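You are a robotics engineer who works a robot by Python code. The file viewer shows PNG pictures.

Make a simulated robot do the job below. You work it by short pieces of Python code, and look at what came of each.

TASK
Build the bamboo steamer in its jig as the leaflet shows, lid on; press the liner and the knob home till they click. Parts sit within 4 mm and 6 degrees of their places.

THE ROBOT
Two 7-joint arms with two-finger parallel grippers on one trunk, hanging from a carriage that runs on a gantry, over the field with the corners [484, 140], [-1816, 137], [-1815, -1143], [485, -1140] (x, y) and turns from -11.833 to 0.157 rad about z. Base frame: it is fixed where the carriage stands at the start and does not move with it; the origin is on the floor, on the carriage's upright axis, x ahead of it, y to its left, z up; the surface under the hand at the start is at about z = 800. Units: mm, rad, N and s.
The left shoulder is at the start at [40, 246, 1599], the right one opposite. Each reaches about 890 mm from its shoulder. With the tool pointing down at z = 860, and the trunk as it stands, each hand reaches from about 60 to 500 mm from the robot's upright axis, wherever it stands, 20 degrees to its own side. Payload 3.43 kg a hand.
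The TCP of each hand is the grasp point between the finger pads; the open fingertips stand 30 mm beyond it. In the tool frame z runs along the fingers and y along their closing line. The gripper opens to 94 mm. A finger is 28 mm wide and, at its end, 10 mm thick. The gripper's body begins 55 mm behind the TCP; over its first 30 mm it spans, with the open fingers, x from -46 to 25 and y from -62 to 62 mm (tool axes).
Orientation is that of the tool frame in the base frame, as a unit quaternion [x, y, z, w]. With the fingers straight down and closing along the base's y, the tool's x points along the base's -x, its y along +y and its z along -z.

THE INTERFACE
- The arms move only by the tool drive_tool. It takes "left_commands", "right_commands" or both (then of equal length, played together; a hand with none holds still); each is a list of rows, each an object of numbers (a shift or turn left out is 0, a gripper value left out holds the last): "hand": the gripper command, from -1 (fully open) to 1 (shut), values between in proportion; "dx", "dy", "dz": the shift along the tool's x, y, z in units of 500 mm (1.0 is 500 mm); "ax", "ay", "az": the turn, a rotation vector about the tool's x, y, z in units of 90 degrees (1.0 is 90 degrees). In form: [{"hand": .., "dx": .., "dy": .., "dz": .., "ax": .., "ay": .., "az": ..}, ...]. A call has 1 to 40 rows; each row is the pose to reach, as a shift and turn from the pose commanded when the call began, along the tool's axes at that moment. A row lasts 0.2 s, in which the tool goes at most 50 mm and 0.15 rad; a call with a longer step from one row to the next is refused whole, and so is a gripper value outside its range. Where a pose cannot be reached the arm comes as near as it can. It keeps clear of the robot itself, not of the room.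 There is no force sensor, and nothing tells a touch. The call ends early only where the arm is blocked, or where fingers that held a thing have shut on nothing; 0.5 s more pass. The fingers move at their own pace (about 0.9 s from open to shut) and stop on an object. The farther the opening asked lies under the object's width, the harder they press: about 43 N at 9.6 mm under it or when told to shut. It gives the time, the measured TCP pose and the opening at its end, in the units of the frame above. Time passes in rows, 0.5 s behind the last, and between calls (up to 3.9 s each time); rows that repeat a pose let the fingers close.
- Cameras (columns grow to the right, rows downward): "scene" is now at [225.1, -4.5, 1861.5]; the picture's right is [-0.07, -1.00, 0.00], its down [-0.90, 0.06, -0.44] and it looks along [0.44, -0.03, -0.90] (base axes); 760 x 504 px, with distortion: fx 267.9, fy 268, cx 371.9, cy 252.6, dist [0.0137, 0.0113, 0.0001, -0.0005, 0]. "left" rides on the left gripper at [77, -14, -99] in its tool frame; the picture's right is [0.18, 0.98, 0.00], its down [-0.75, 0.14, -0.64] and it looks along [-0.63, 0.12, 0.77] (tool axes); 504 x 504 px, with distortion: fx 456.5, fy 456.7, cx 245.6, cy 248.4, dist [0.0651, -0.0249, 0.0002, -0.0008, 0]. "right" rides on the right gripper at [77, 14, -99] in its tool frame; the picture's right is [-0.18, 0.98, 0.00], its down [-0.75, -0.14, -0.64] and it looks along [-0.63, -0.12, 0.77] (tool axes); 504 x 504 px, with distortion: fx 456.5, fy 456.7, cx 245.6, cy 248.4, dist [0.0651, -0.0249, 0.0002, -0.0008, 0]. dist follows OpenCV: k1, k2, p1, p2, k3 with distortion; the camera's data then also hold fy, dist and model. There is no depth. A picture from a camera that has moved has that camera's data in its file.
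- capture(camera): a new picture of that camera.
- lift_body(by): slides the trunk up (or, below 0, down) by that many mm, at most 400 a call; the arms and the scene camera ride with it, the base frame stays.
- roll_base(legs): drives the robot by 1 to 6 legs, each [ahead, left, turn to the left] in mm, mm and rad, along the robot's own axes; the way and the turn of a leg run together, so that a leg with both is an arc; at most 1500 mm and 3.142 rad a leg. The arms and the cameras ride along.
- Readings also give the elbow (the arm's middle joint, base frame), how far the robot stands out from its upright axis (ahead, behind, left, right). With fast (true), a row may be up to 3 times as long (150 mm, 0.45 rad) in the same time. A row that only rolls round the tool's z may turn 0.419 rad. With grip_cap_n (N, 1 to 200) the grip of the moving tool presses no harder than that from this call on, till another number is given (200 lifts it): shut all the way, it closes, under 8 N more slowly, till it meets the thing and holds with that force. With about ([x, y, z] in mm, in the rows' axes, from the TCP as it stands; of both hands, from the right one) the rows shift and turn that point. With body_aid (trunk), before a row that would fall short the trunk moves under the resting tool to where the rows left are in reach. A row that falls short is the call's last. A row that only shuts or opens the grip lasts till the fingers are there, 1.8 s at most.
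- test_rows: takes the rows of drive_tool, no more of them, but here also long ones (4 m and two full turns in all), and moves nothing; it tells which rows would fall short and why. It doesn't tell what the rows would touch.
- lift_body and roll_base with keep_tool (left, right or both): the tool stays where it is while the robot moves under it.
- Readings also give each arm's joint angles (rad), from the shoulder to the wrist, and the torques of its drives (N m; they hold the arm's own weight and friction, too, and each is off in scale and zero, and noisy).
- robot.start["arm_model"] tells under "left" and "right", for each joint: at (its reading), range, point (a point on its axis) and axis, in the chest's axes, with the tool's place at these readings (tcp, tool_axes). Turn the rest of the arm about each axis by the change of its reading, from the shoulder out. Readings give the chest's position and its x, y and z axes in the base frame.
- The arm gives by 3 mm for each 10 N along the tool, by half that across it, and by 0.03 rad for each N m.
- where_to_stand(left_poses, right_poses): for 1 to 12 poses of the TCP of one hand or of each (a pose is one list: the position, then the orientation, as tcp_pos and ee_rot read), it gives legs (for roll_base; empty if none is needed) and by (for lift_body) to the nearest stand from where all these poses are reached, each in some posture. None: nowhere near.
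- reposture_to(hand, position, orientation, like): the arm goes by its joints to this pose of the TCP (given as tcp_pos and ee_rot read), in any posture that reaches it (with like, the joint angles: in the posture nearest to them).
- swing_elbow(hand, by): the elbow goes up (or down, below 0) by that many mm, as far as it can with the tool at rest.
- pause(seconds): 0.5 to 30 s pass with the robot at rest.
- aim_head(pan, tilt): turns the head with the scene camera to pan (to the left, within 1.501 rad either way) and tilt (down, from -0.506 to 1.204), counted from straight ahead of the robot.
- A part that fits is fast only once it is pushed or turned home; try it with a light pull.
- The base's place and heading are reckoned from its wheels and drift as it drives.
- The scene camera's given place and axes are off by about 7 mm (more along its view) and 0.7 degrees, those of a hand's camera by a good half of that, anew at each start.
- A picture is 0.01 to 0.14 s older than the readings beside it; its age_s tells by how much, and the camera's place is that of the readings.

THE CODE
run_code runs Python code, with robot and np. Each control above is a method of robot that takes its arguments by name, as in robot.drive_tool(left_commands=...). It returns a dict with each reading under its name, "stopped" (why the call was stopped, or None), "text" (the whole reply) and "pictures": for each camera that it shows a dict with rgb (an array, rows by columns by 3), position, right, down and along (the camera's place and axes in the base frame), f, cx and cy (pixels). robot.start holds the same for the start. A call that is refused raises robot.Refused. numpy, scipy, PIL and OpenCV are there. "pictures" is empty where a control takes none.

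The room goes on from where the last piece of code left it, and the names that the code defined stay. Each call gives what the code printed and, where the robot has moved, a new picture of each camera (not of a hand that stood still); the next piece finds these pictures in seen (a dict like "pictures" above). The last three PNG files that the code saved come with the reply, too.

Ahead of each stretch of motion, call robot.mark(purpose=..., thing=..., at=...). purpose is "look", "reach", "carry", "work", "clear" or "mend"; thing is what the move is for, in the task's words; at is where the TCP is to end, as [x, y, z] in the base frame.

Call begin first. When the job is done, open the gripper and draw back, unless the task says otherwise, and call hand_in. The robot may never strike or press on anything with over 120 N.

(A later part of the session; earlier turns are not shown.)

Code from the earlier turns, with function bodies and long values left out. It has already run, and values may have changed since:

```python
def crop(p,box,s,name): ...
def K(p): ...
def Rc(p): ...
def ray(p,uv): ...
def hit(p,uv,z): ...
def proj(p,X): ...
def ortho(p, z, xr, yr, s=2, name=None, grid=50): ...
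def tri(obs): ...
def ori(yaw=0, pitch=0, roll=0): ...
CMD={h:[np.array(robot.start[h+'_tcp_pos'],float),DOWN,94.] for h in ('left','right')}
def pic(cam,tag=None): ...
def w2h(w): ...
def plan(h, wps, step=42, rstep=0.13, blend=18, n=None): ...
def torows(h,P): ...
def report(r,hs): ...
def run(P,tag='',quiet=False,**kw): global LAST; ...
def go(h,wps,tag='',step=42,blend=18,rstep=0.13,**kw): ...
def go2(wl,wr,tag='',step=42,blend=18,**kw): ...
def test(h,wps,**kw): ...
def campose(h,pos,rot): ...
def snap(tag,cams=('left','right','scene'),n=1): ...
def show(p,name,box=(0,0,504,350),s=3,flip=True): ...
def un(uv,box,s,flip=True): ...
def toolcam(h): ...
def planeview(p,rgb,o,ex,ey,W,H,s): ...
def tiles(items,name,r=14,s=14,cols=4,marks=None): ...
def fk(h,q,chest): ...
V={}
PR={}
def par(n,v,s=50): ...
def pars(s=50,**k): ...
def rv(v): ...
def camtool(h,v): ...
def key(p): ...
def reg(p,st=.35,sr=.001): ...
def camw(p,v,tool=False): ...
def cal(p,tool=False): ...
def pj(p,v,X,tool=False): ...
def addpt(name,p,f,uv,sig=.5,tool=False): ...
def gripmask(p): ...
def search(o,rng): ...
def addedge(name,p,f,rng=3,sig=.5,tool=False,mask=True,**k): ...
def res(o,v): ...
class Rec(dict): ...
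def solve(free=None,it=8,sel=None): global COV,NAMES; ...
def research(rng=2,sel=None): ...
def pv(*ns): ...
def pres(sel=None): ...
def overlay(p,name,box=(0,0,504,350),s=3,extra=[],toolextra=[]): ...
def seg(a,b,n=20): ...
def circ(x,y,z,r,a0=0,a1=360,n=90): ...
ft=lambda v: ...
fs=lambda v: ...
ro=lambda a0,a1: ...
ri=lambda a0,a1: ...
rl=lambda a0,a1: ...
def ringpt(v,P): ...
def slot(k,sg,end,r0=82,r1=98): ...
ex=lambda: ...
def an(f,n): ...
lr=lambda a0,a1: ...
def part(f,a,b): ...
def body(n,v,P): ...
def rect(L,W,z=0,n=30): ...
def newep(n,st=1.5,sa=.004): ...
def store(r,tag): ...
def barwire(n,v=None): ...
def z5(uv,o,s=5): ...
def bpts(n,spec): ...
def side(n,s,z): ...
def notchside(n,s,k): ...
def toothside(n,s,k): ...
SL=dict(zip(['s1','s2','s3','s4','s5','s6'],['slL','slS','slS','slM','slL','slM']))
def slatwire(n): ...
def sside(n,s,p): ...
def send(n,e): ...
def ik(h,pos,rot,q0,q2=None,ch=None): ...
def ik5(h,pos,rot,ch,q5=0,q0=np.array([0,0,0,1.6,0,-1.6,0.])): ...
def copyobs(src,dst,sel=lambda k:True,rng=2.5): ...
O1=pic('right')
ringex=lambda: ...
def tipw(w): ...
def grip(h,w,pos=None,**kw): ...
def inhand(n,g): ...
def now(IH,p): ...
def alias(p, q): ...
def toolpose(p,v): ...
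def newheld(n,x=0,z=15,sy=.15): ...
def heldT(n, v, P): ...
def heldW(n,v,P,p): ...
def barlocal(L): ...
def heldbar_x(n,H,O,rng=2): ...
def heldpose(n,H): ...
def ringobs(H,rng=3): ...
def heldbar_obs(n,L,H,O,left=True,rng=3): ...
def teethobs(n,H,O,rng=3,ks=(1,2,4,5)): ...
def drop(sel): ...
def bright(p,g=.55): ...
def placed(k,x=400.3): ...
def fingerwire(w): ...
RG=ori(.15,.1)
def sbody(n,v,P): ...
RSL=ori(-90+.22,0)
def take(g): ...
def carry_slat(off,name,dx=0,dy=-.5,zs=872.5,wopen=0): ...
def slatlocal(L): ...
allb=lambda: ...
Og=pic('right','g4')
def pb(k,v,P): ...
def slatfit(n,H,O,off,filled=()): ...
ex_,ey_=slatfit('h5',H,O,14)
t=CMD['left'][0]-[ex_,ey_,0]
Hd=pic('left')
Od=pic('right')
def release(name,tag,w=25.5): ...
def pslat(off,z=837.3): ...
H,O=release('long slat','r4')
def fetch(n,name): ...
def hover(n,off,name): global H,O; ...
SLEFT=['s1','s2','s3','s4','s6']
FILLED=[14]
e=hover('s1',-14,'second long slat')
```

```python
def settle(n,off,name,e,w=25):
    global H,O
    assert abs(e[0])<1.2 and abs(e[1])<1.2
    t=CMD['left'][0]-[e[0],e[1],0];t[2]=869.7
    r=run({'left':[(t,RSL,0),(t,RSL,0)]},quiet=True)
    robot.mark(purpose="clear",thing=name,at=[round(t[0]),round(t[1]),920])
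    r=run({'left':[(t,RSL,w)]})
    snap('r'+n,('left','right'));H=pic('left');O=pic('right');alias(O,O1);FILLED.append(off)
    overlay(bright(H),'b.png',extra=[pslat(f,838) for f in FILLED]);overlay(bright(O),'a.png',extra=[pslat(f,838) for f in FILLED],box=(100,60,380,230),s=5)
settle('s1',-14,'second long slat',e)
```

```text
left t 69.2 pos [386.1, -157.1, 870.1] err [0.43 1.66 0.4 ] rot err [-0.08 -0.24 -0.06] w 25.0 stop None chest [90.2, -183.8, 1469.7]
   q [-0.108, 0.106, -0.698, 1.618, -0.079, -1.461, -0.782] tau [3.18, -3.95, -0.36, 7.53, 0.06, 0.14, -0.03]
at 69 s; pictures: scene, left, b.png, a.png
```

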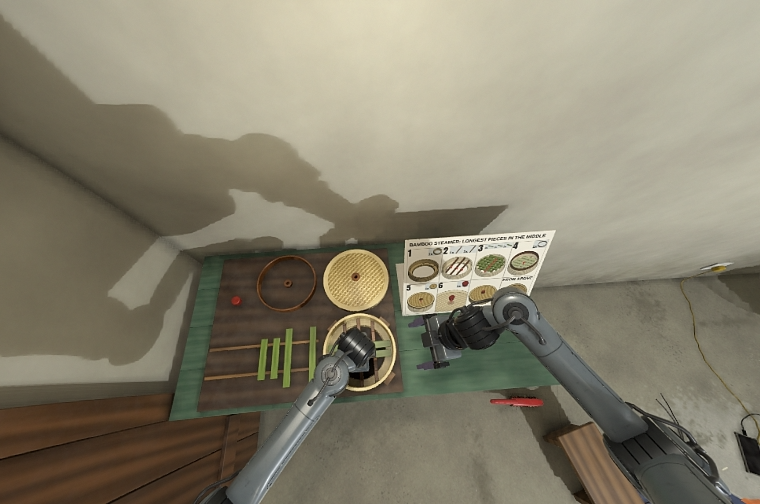

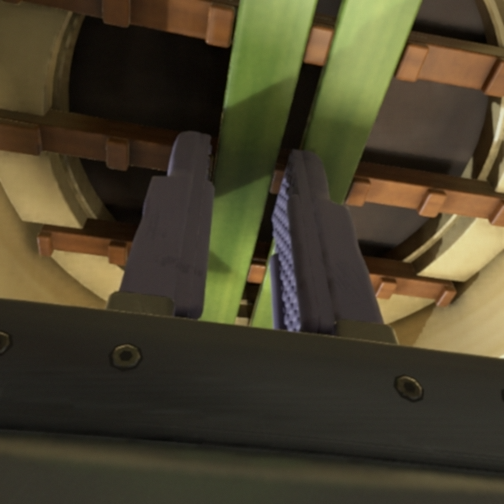

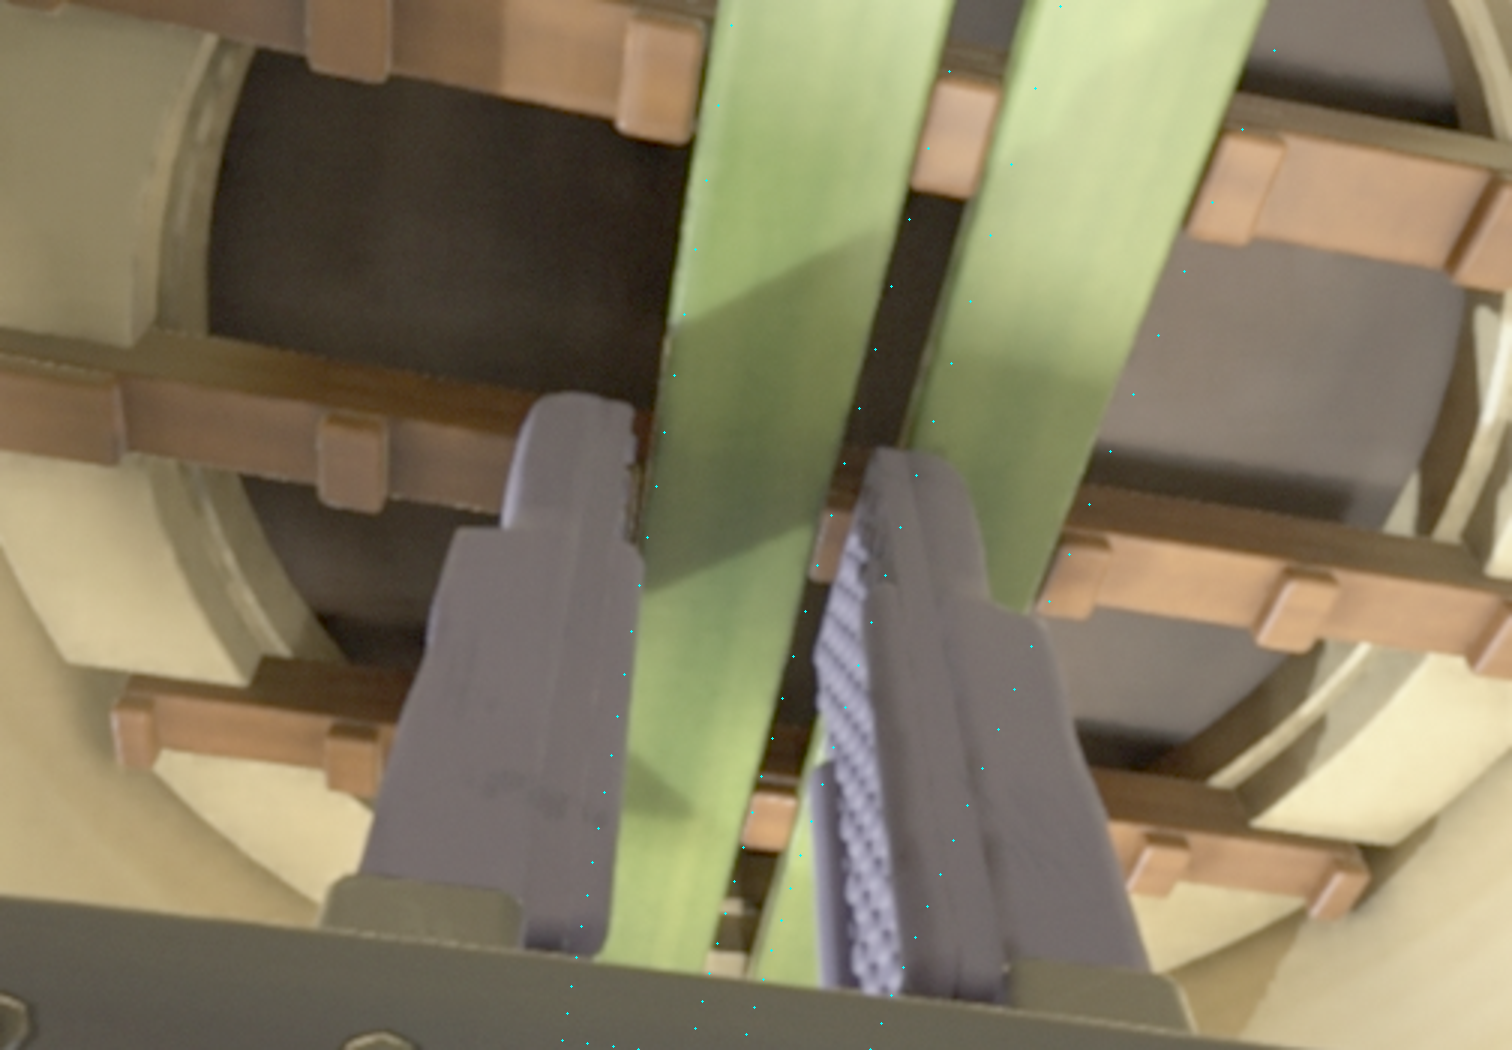

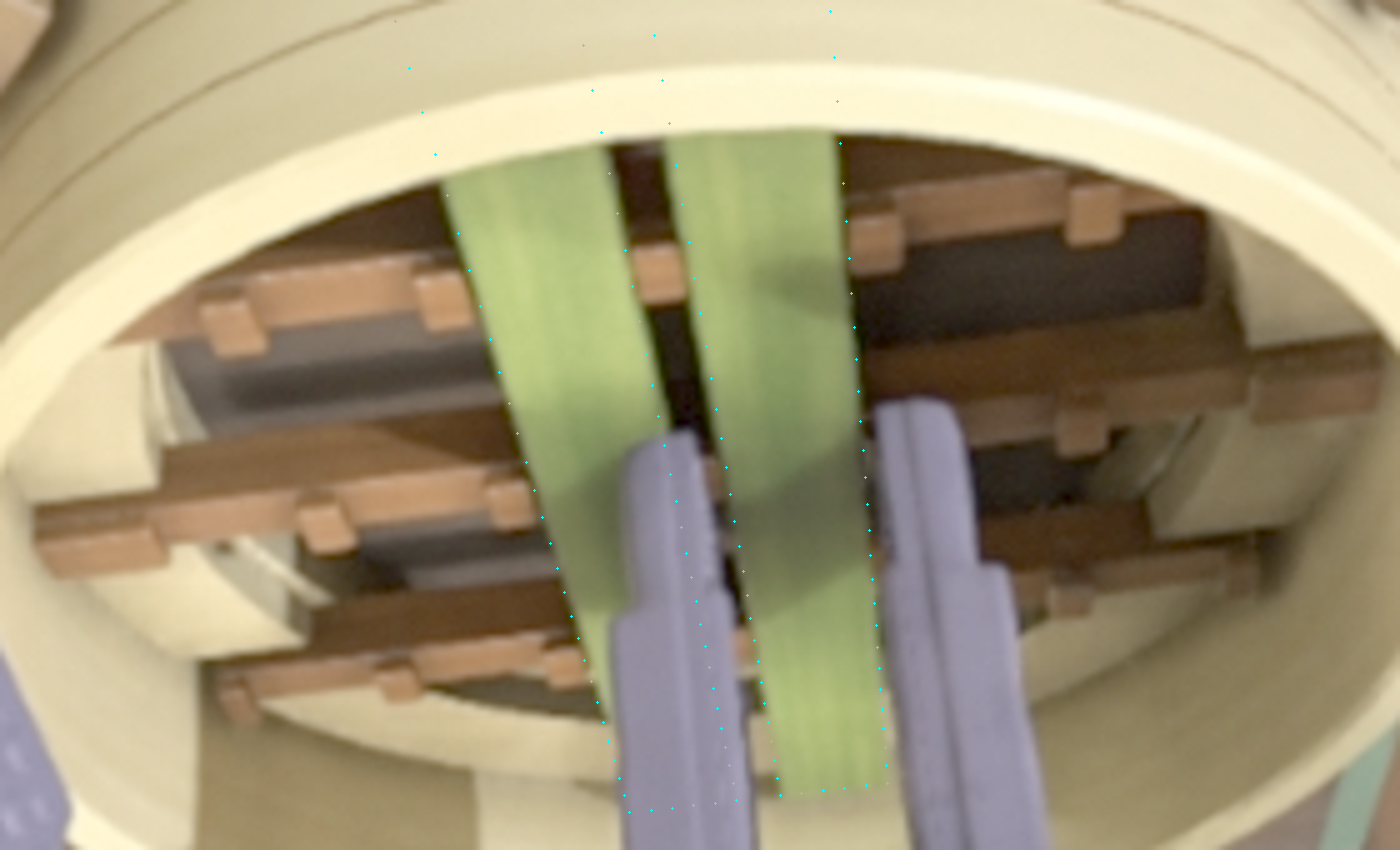

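```python
def settle(n,off,name,e,w=25):
    global H,O
    assert abs(e[0])<1.2 and abs(e[1])<1.2
    t=CMD['left'][0]-[e[0],e[1],0];t[2]=870.1
    r=run({'left':[(t,RSL,0)]},quiet=True)
    robot.mark(purpose="clear",thing=name,at=[round(t[0]),round(t[1]),920])
    r=run({'left':[(t,RSL,w)]})
    snap('r'+n,('left','right'));H=pic('left');O=pic('right');alias(O,O1);FILLED.append(off)
    overlay(bright(H),'b.png',extra=[pslat(f,838) for f in FILLED],s=2);overlay(bright(O),'a.png',extra=[pslat(f,838) for f in FILLED],box=(100,60,380,230),s=4)
def hover(n,off,name):
    global H,O
    r=carry_slat(off,name,dx=-.7,dy=-.5,zs=871.2)
    snap('h'+n,('left','right'));H=pic('left');O=pic('right');alias(O,O1);reg(H,.5)
    e=slatfit('h'+n,H,O,off,FILLED)
    overlay(bright(H),'b.png',toolextra=[heldT('h'+n,V,slatlocal(V[SL[n]]))],extra=allb(),s=2);overlay(bright(O),'a.png',extra=[heldW('h'+n,V,slatlocal(V[SL[n]]),H)],box=(100,60,380,230),s=4)
    return e
fetch('s6','medium slat');e=hover('s6',42,'medium slat')
```

```text
left t 72.8 pos [401.9, -9.1, 852.6] err [-0.06  2.01  0.6 ] rot err [ 0.11  0.1  -0.04] w 28.1 stop None chest [90.0, -183.8, 1469.8]
   q [-0.284, -0.01, -0.272, 1.674, 0.485, -1.381, -0.216] tau [3.24, -1.77, -1.29, 8.41, -0.03, 0.13, -0.01]
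left_gs6_0=0.00±0.35  left_gs6_1=0.17±0.08  left_gs6_2=0.41±0.17  left_gs6_3=0.02±0.06  left_gs6_4=-0.00±0.06  left_gs6_5=0.01±0.05
width 18.9
in hand [-0.18  0.32 29.5 ]
left t 77.5 pos [439.9, -159.4, 871.0] err [-1.85 -0.81 -0.2 ] rot err [0.16 0.16 0.1 ] w 18.9 stop None chest [90.1, -183.8, 1469.8]
   q [-0.009, 0.017, -0.606, 1.485, -0.093, -1.47, -0.866] tau [7.08, -4.44, -0.58, 9.45, 0.11, -0.02, -0.02]
slat centre [ 441.94 -158.61  842.11] x err mid,left,right [-0.16 -0.47 -0.28] y err -0.50
p-1x=400.32±0.20  p0x=400.10±0.19  p1x=400.30±0.19  pz=837.49±0.32  hs6_y=0.07±0.09  hs6_z=29.25±0.27  hs6_w=0.03±0.09  left_hs6_0=0.14±0.20  left_hs6_1=0.15±0.24  left_hs6_2=0.16±0.29  left_hs6_3=-0.00±0.06  left_hs6_4=-0.01±0.06  left_hs6_5=-0.02±0.05
at 77 s; pictures: scene, left, b.png, a.png
```

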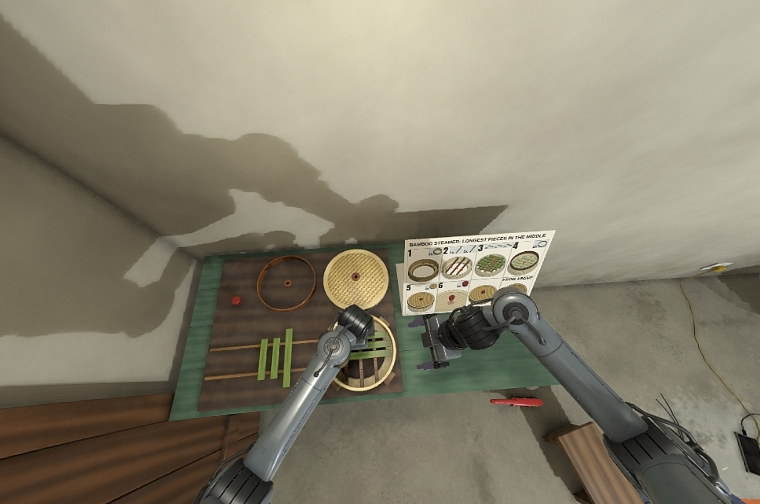

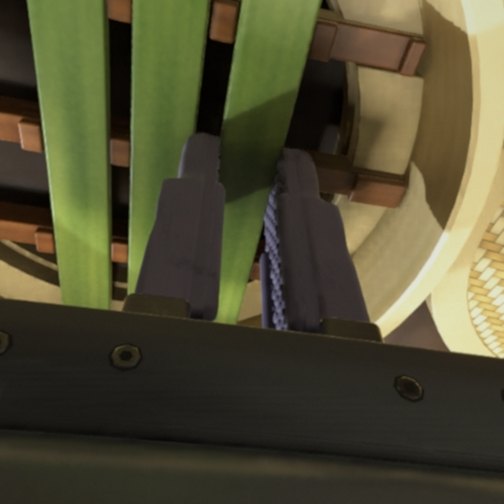

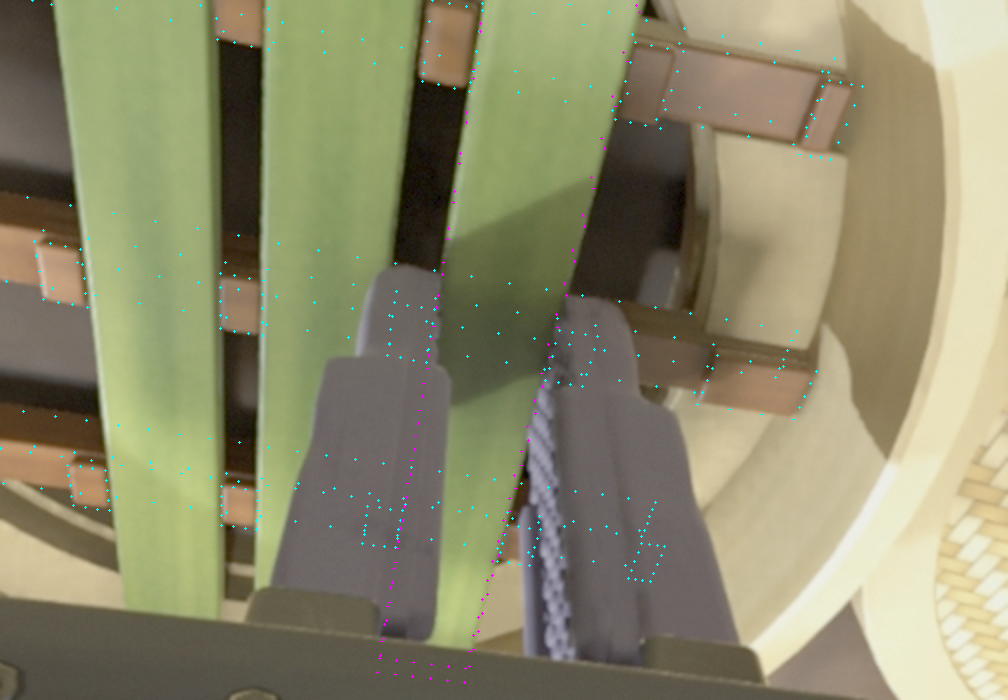

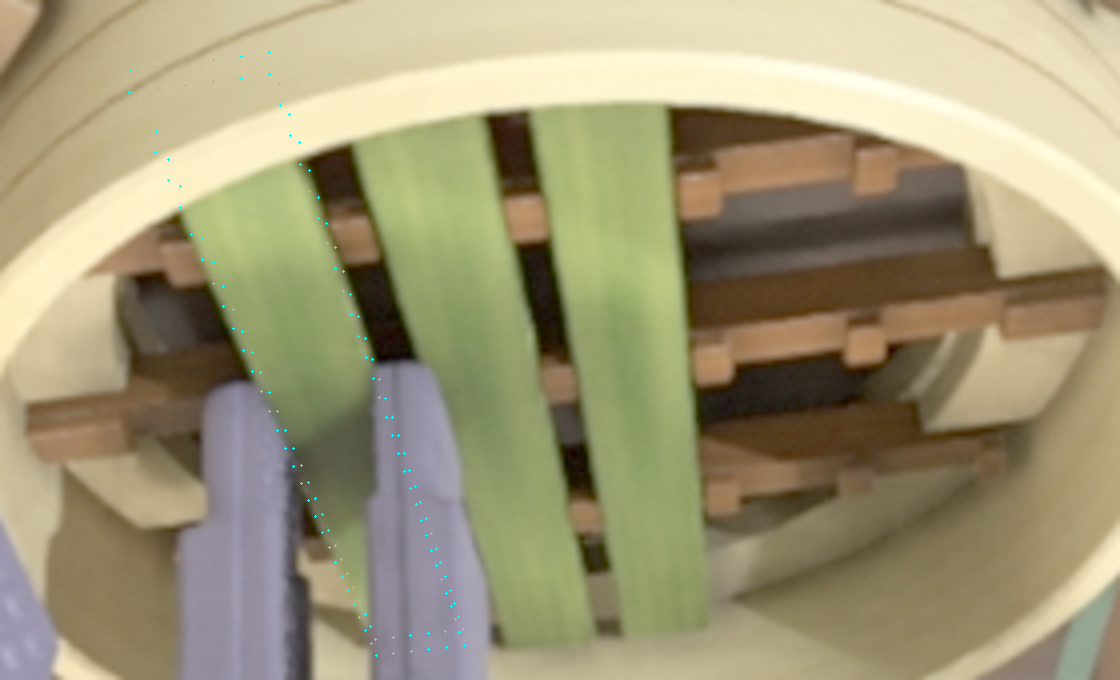

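```python
settle('s6',42,'medium slat',(e[0]*.8,e[1]*.7))
```

```text
left t 78.6 pos [441.6, -158.1, 872.6] err [-0.4   0.14  2.5 ] rot err [0.08 0.24 0.1 ] w 25.1 stop None chest [90.2, -183.7, 1469.8]
   q [-0.009, 0.016, -0.602, 1.48, -0.094, -1.47, -0.867] tau [5.94, -4.51, -0.73, 7.79, 0.15, 0.1, 0.06]
at 79 s; pictures: scene, left, b.png, a.png
```

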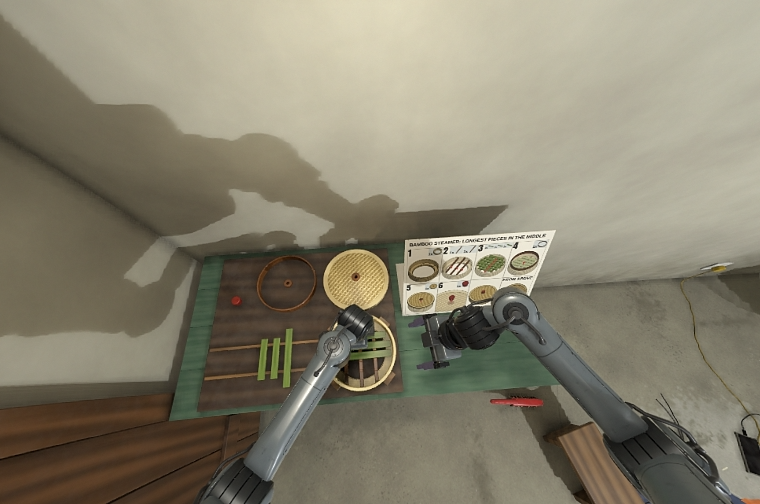

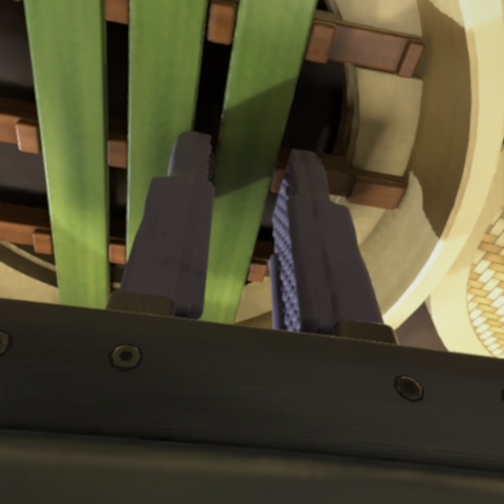

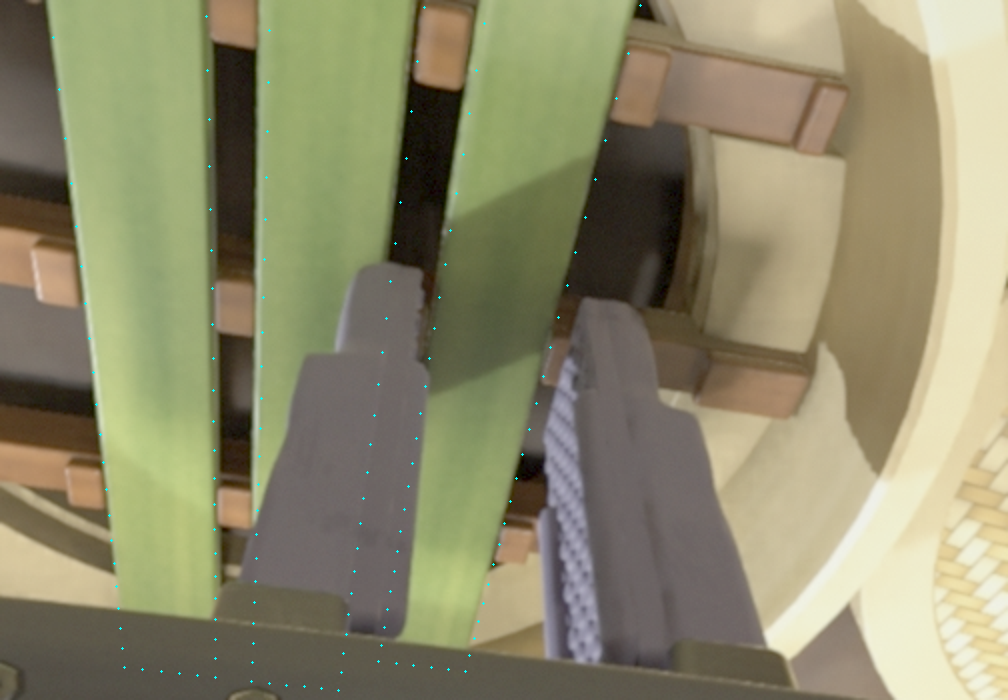

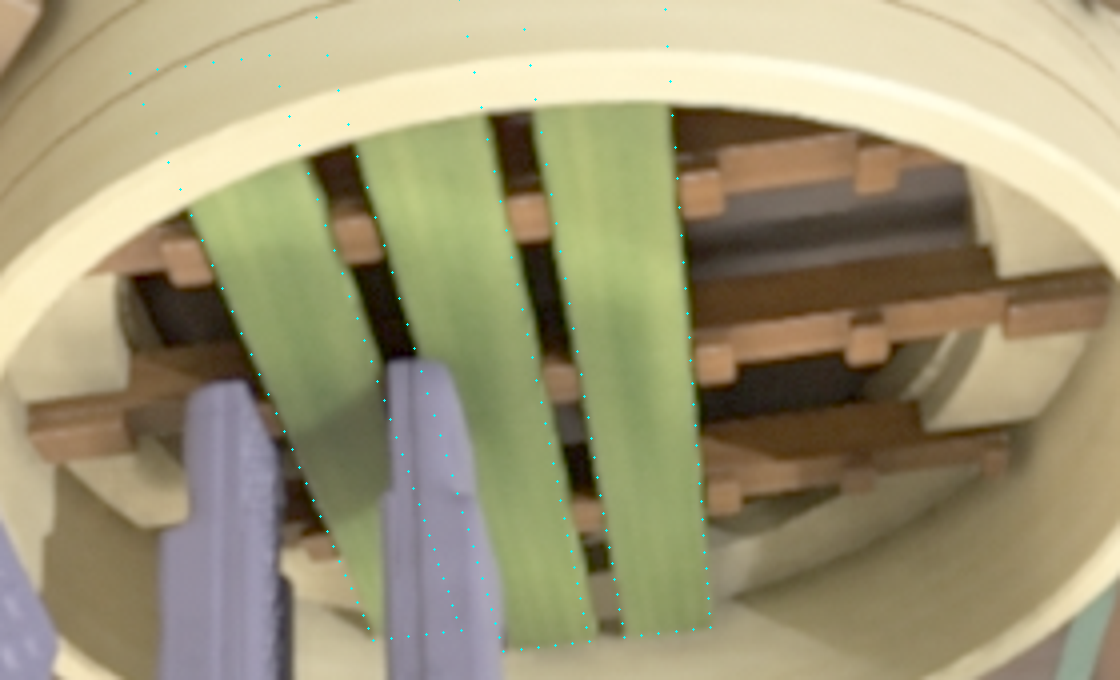

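```python
def settle(n,off,name,e,w=25,z=870.5):
    global H,O
    assert abs(e[0])<1.2 and abs(e[1])<1.2
    t=CMD['left'][0]-[e[0]*.8,e[1]*.7,0];t[2]=z
    if max(abs(e[0]),abs(e[1])/2)>.25:r=run({'left':[(t,RSL,0)]},quiet=True)
    robot.mark(purpose="clear",thing=name,at=[round(t[0]),round(t[1]),920])
    r=run({'left':[(t,RSL,w)]})
    snap('r'+n,('left','right'));H=pic('left');O=pic('right');alias(O,O1);FILLED.append(off)
    overlay(bright(H),'b.png',extra=[pslat(f,838) for f in FILLED],s=2);overlay(bright(O),'a.png',extra=[pslat(f,838) for f in FILLED],box=(100,60,380,230),s=4)
fetch('s4','second medium slat');e=hover('s4',-42,'second medium slat')
```

```text
left t 82.4 pos [401.4, 65.8, 852.4] err [-0.52  0.79  0.4 ] rot err [-0.11 -0.01 -0.15] w 27.6 stop None chest [90.1, -183.7, 1469.4]
   q [-0.305, -0.084, 0.002, 1.702, 0.412, -1.375, -0.431] tau [2.56, 0.13, -1.33, 8.44, 0.04, 0.11, -0.07]
left_gs4_0=-0.00±0.23  left_gs4_1=-0.10±0.07  left_gs4_2=-0.30±0.16  left_gs4_3=-0.02±0.05  left_gs4_4=-0.01±0.05  left_gs4_5=0.01±0.05
width 18.7
in hand [-0.18  0.6  29.17]
left t 87.1 pos [357.4, -157.8, 871.1] err [-0.35  0.82 -0.1 ] rot err [0.24 0.24 0.1 ] w 18.7 stop None chest [90.1, -183.8, 1469.5]
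   q [-0.147, 0.147, -0.75, 1.672, -0.049, -1.471, -0.754] tau [3.38, -3.93, -0.23, 8.12, 0.08, 0.16, 0.11]
slat centre [ 358.43 -158.32  841.87] x err mid,left,right [0.4  0.07 0.33] y err -0.17
p-1x=400.24±0.19  p0x=400.04±0.18  p1x=400.23±0.18  pz=837.47±0.30  hs4_y=0.16±0.08  hs4_z=28.94±0.27  hs4_w=0.02±0.09  left_hs4_0=0.56±0.21  left_hs4_1=0.47±0.24  left_hs4_2=-0.39±0.29  left_hs4_3=0.00±0.06  left_hs4_4=0.01±0.06  left_hs4_5=0.02±0.06
at 87 s; pictures: scene, left, b.png, a.png
```

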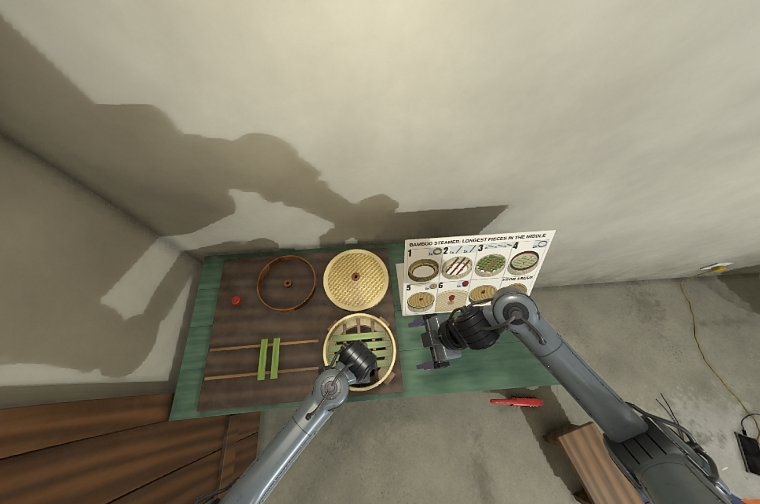

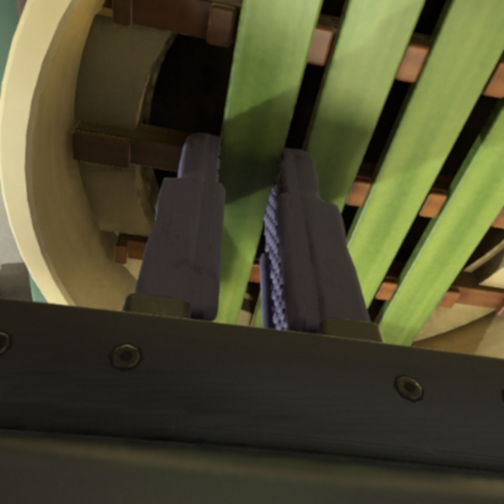

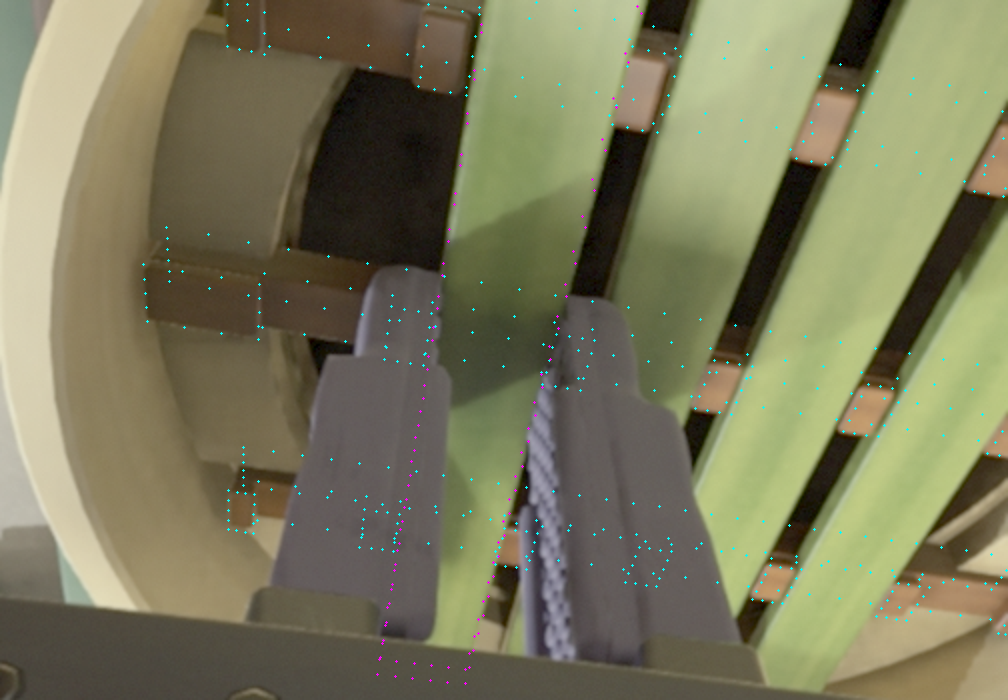

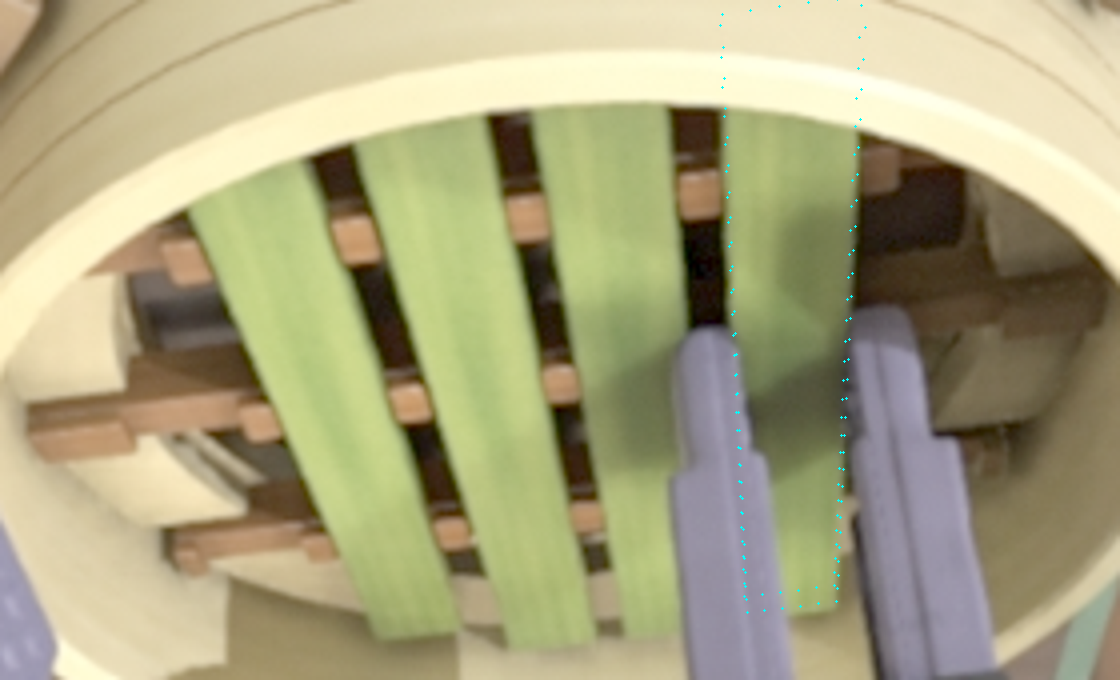

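```python
settle('s4',-42,'second medium slat',e,z=870.9)
```

```text
left t 87.8 pos [357.4, -157.5, 870.6] err [-0.16  1.   -0.3 ] rot err [0.24 0.24 0.1 ] w 25.1 stop None chest [90.1, -183.8, 1469.4]
   q [-0.147, 0.147, -0.75, 1.67, -0.049, -1.47, -0.754] tau [3.82, -3.67, -0.69, 8.6, 0.07, -0.04, 0.06]
at 88 s; pictures: scene, left, b.png, a.png
```

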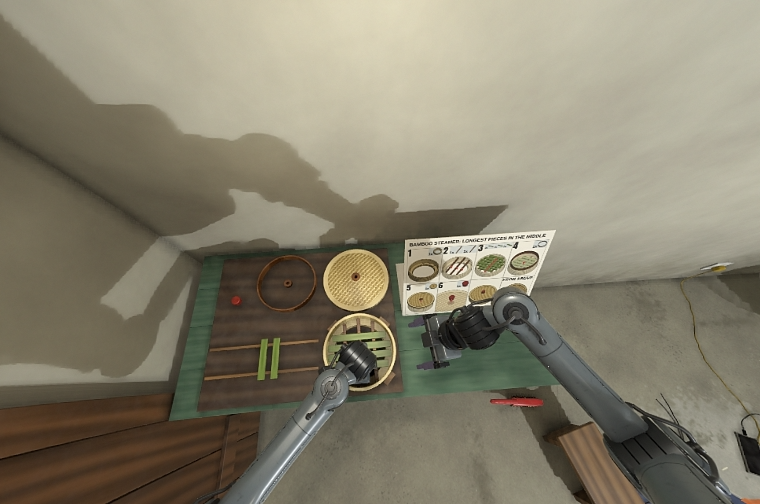

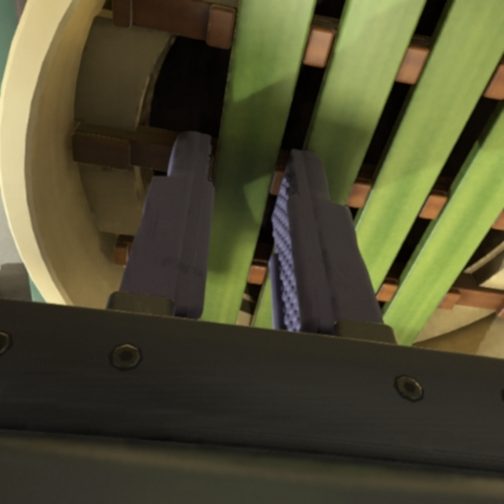

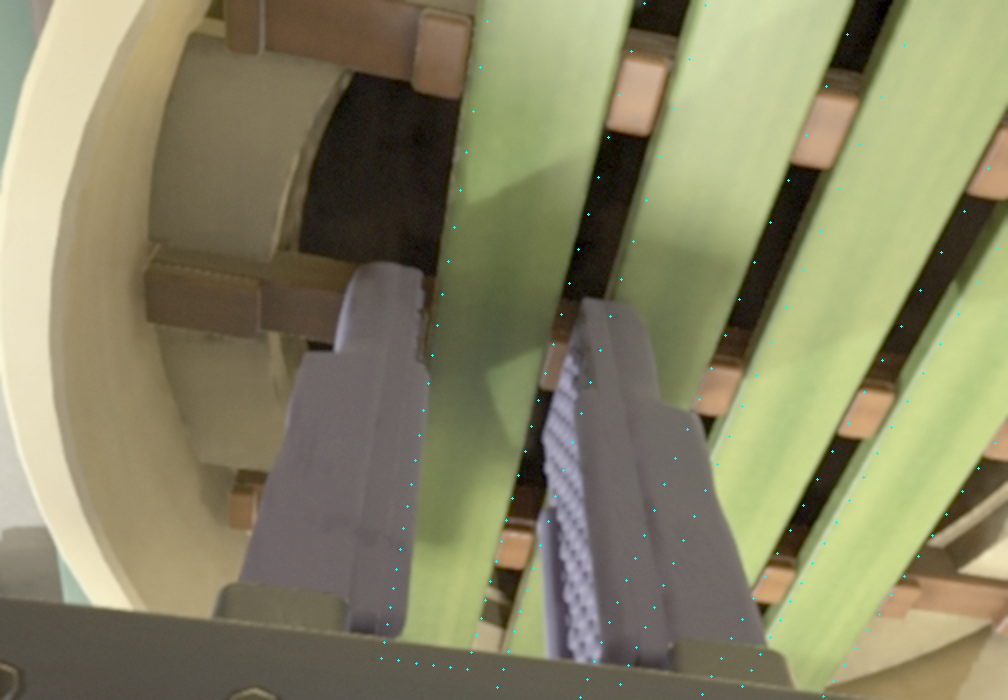

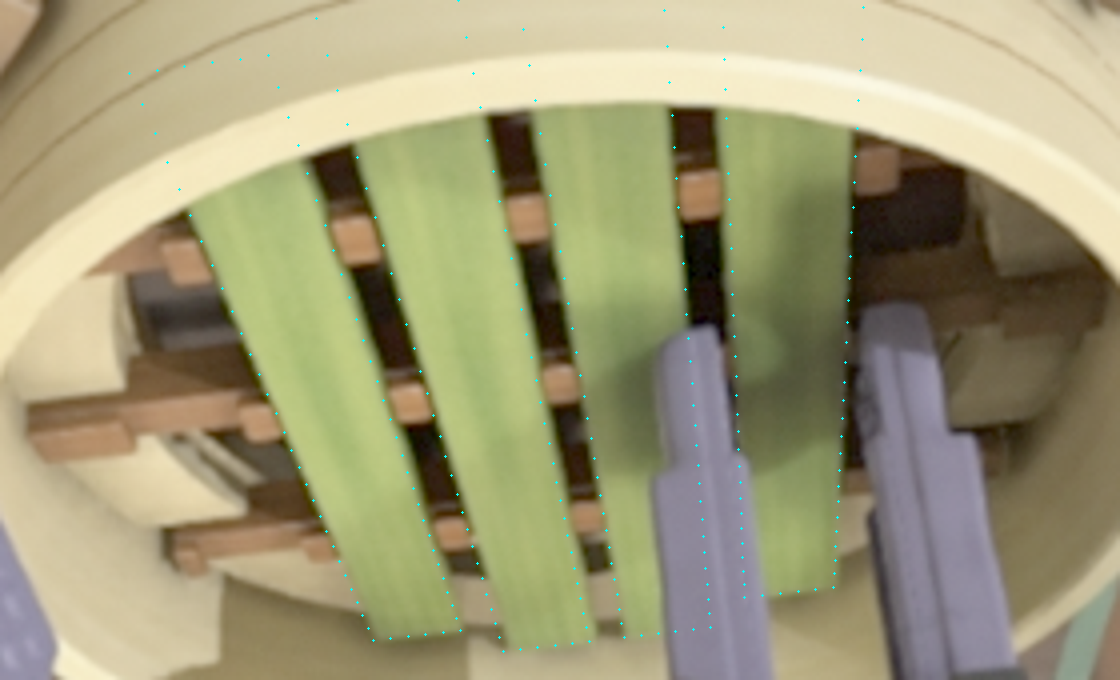

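```python
def hover(n,off,name):
    global H,O
    r=carry_slat(off,name,dx=-.68+off*.005,dy=-.3,zs=871.1)
    snap('h'+n,('left','right'));H=pic('left');O=pic('right');alias(O,O1);reg(H,.5)
    e=slatfit('h'+n,H,O,off,FILLED)
    overlay(bright(H),'b.png',toolextra=[heldT('h'+n,V,slatlocal(V[SL[n]]))],extra=allb(),s=3);overlay(bright(O),'a.png',extra=[heldW('h'+n,V,slatlocal(V[SL[n]]),H)],box=(100,60,380,230),s=4)
    return e
fetch('s3','short slat');e=hover('s3',70,'short slat')
```

```text
left t 91.4 pos [401.9, 102.8, 852.8] err [ 0.06 -0.29  0.8 ] rot err [ 0.   -0.01 -0.26] w 27.9 stop None chest [90.1, -183.8, 1469.4]
   q [-0.286, -0.113, 0.129, 1.695, 0.393, -1.381, -0.543] tau [3.49, -0.4, -0.92, 8.12, -0.03, 0.08, -0.03]
left_gs3_0=0.18±0.24  left_gs3_1=-0.36±0.08  left_gs3_2=0.19±0.19  left_gs3_3=-0.01±0.06  left_gs3_4=-0.01±0.06  left_gs3_5=-0.00±0.05
width 18.7
in hand [ 0.    0.86 29.73]
left t 96.1 pos [471.4, -157.9, 871.3] err [1.28 0.56 0.2 ] rot err [-0.    0.   -0.06] w 18.7 stop None chest [90.1, -183.8, 1469.4]
   q [0.049, -0.017, -0.567, 1.41, -0.096, -1.459, -0.904] tau [7.66, -5.17, -0.14, 8.42, 0.04, 0.13, 0.02]
slat centre [ 470.48 -158.16  841.38] x err mid,left,right [0.49 0.17 0.36] y err 0.00
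p-1x=400.21±0.18  p0x=399.99±0.17  p1x=400.22±0.18  pz=837.42±0.29  hs3_y=0.08±0.09  hs3_z=29.57±0.27  hs3_w=-0.01±0.10  left_hs3_0=0.31±0.21  left_hs3_1=0.30±0.24  left_hs3_2=-0.15±0.31  left_hs3_3=-0.00±0.06  left_hs3_4=-0.01±0.06  left_hs3_5=-0.00±0.05
at 96 s; pictures: scene, left, b.png, a.png
```

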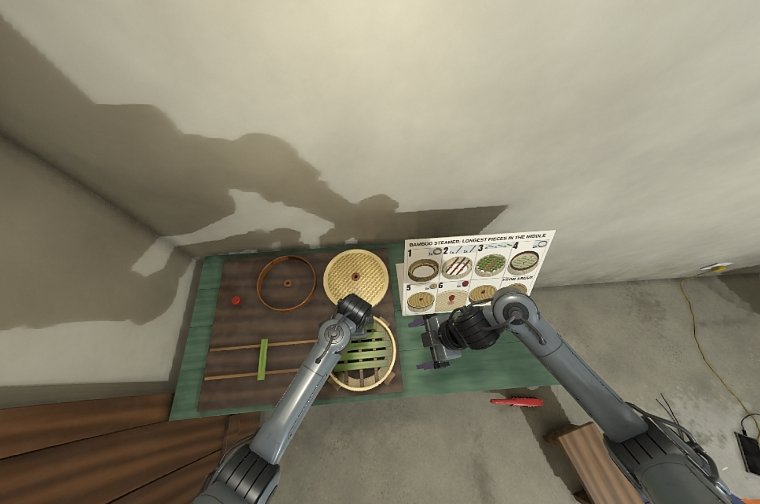

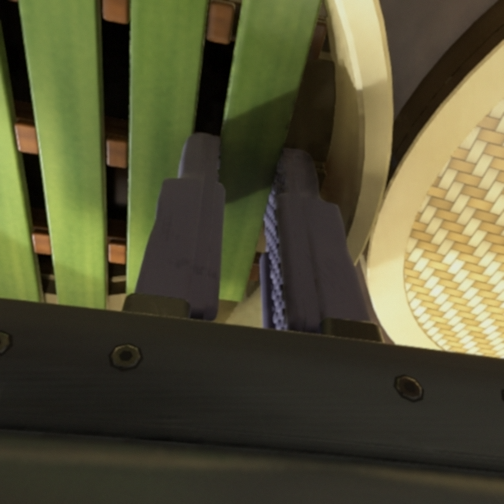

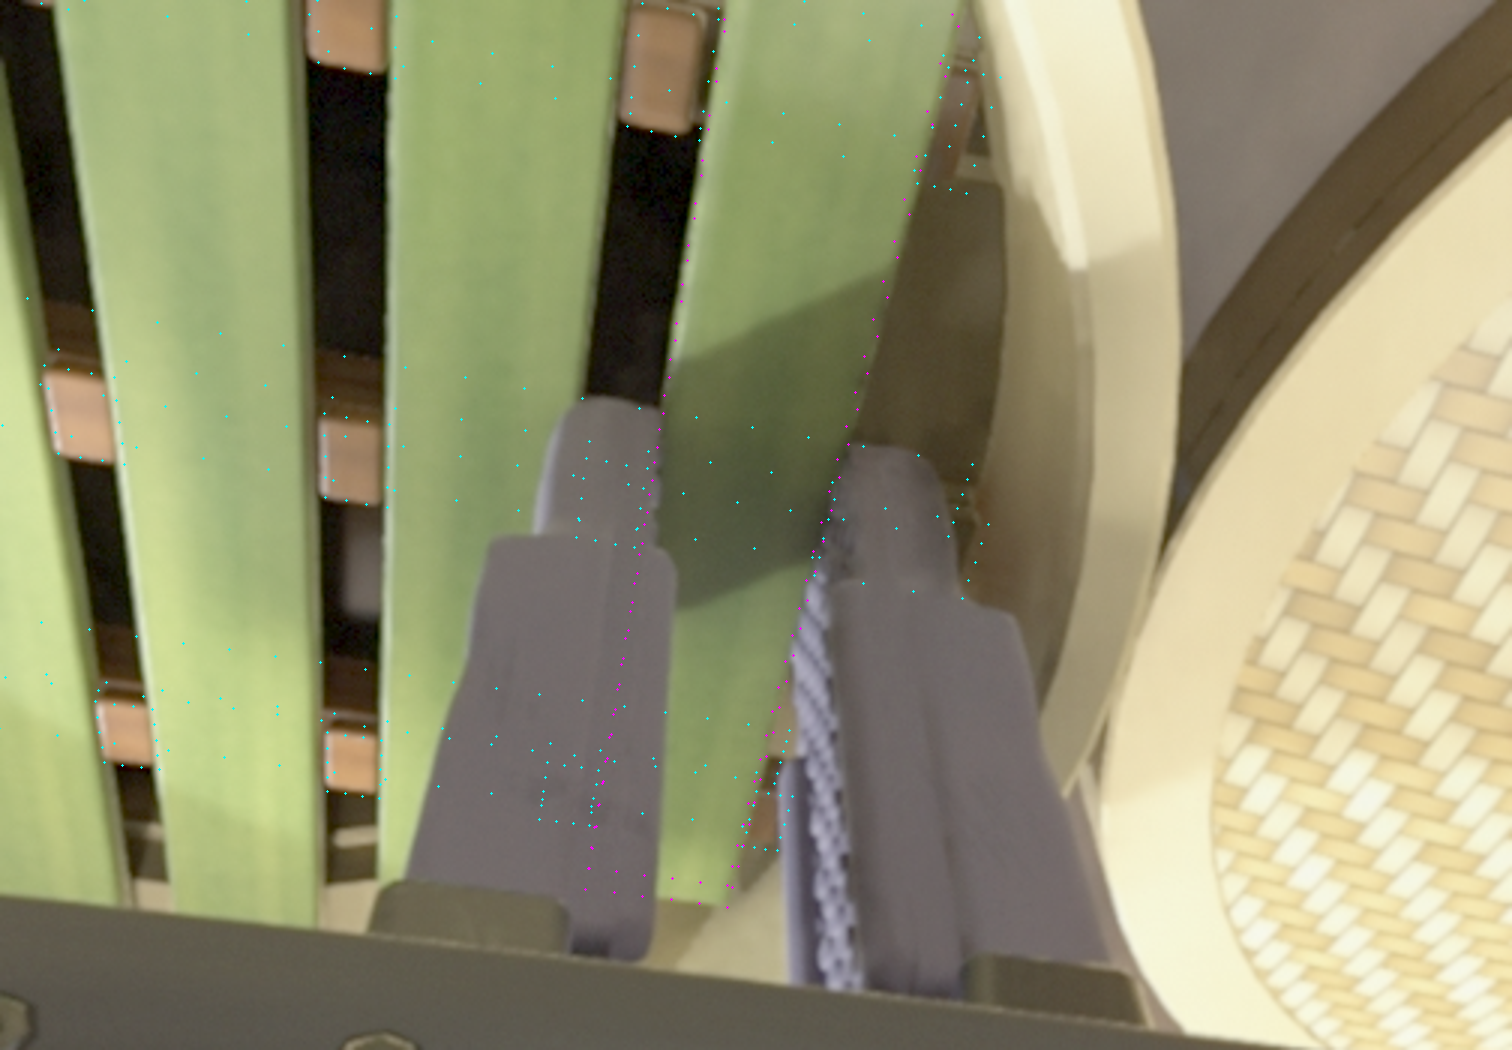

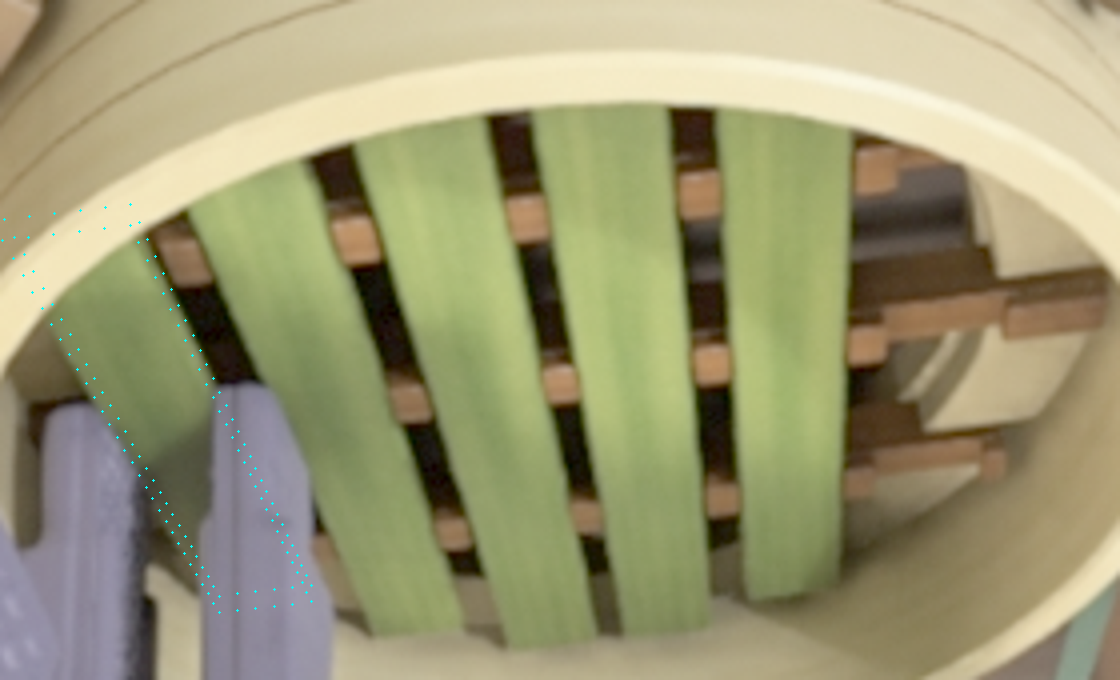

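```python
settle('s3',70,'short slat',e,w=23.5,z=870.6)
```

```text
left t 97.5 pos [470.3, -158.2, 871.1] err [0.44 0.26 0.5 ] rot err [-0.08  0.08 -0.06] w 27.0 stop None chest [90.1, -183.8, 1469.4]
   q [0.049, -0.017, -0.565, 1.41, -0.096, -1.459, -0.906] tau [9.11, -5.88, -0.39, 8.46, 0.04, 0.1, -0.05]
at 98 s; pictures: scene, left, b.png, a.png
```

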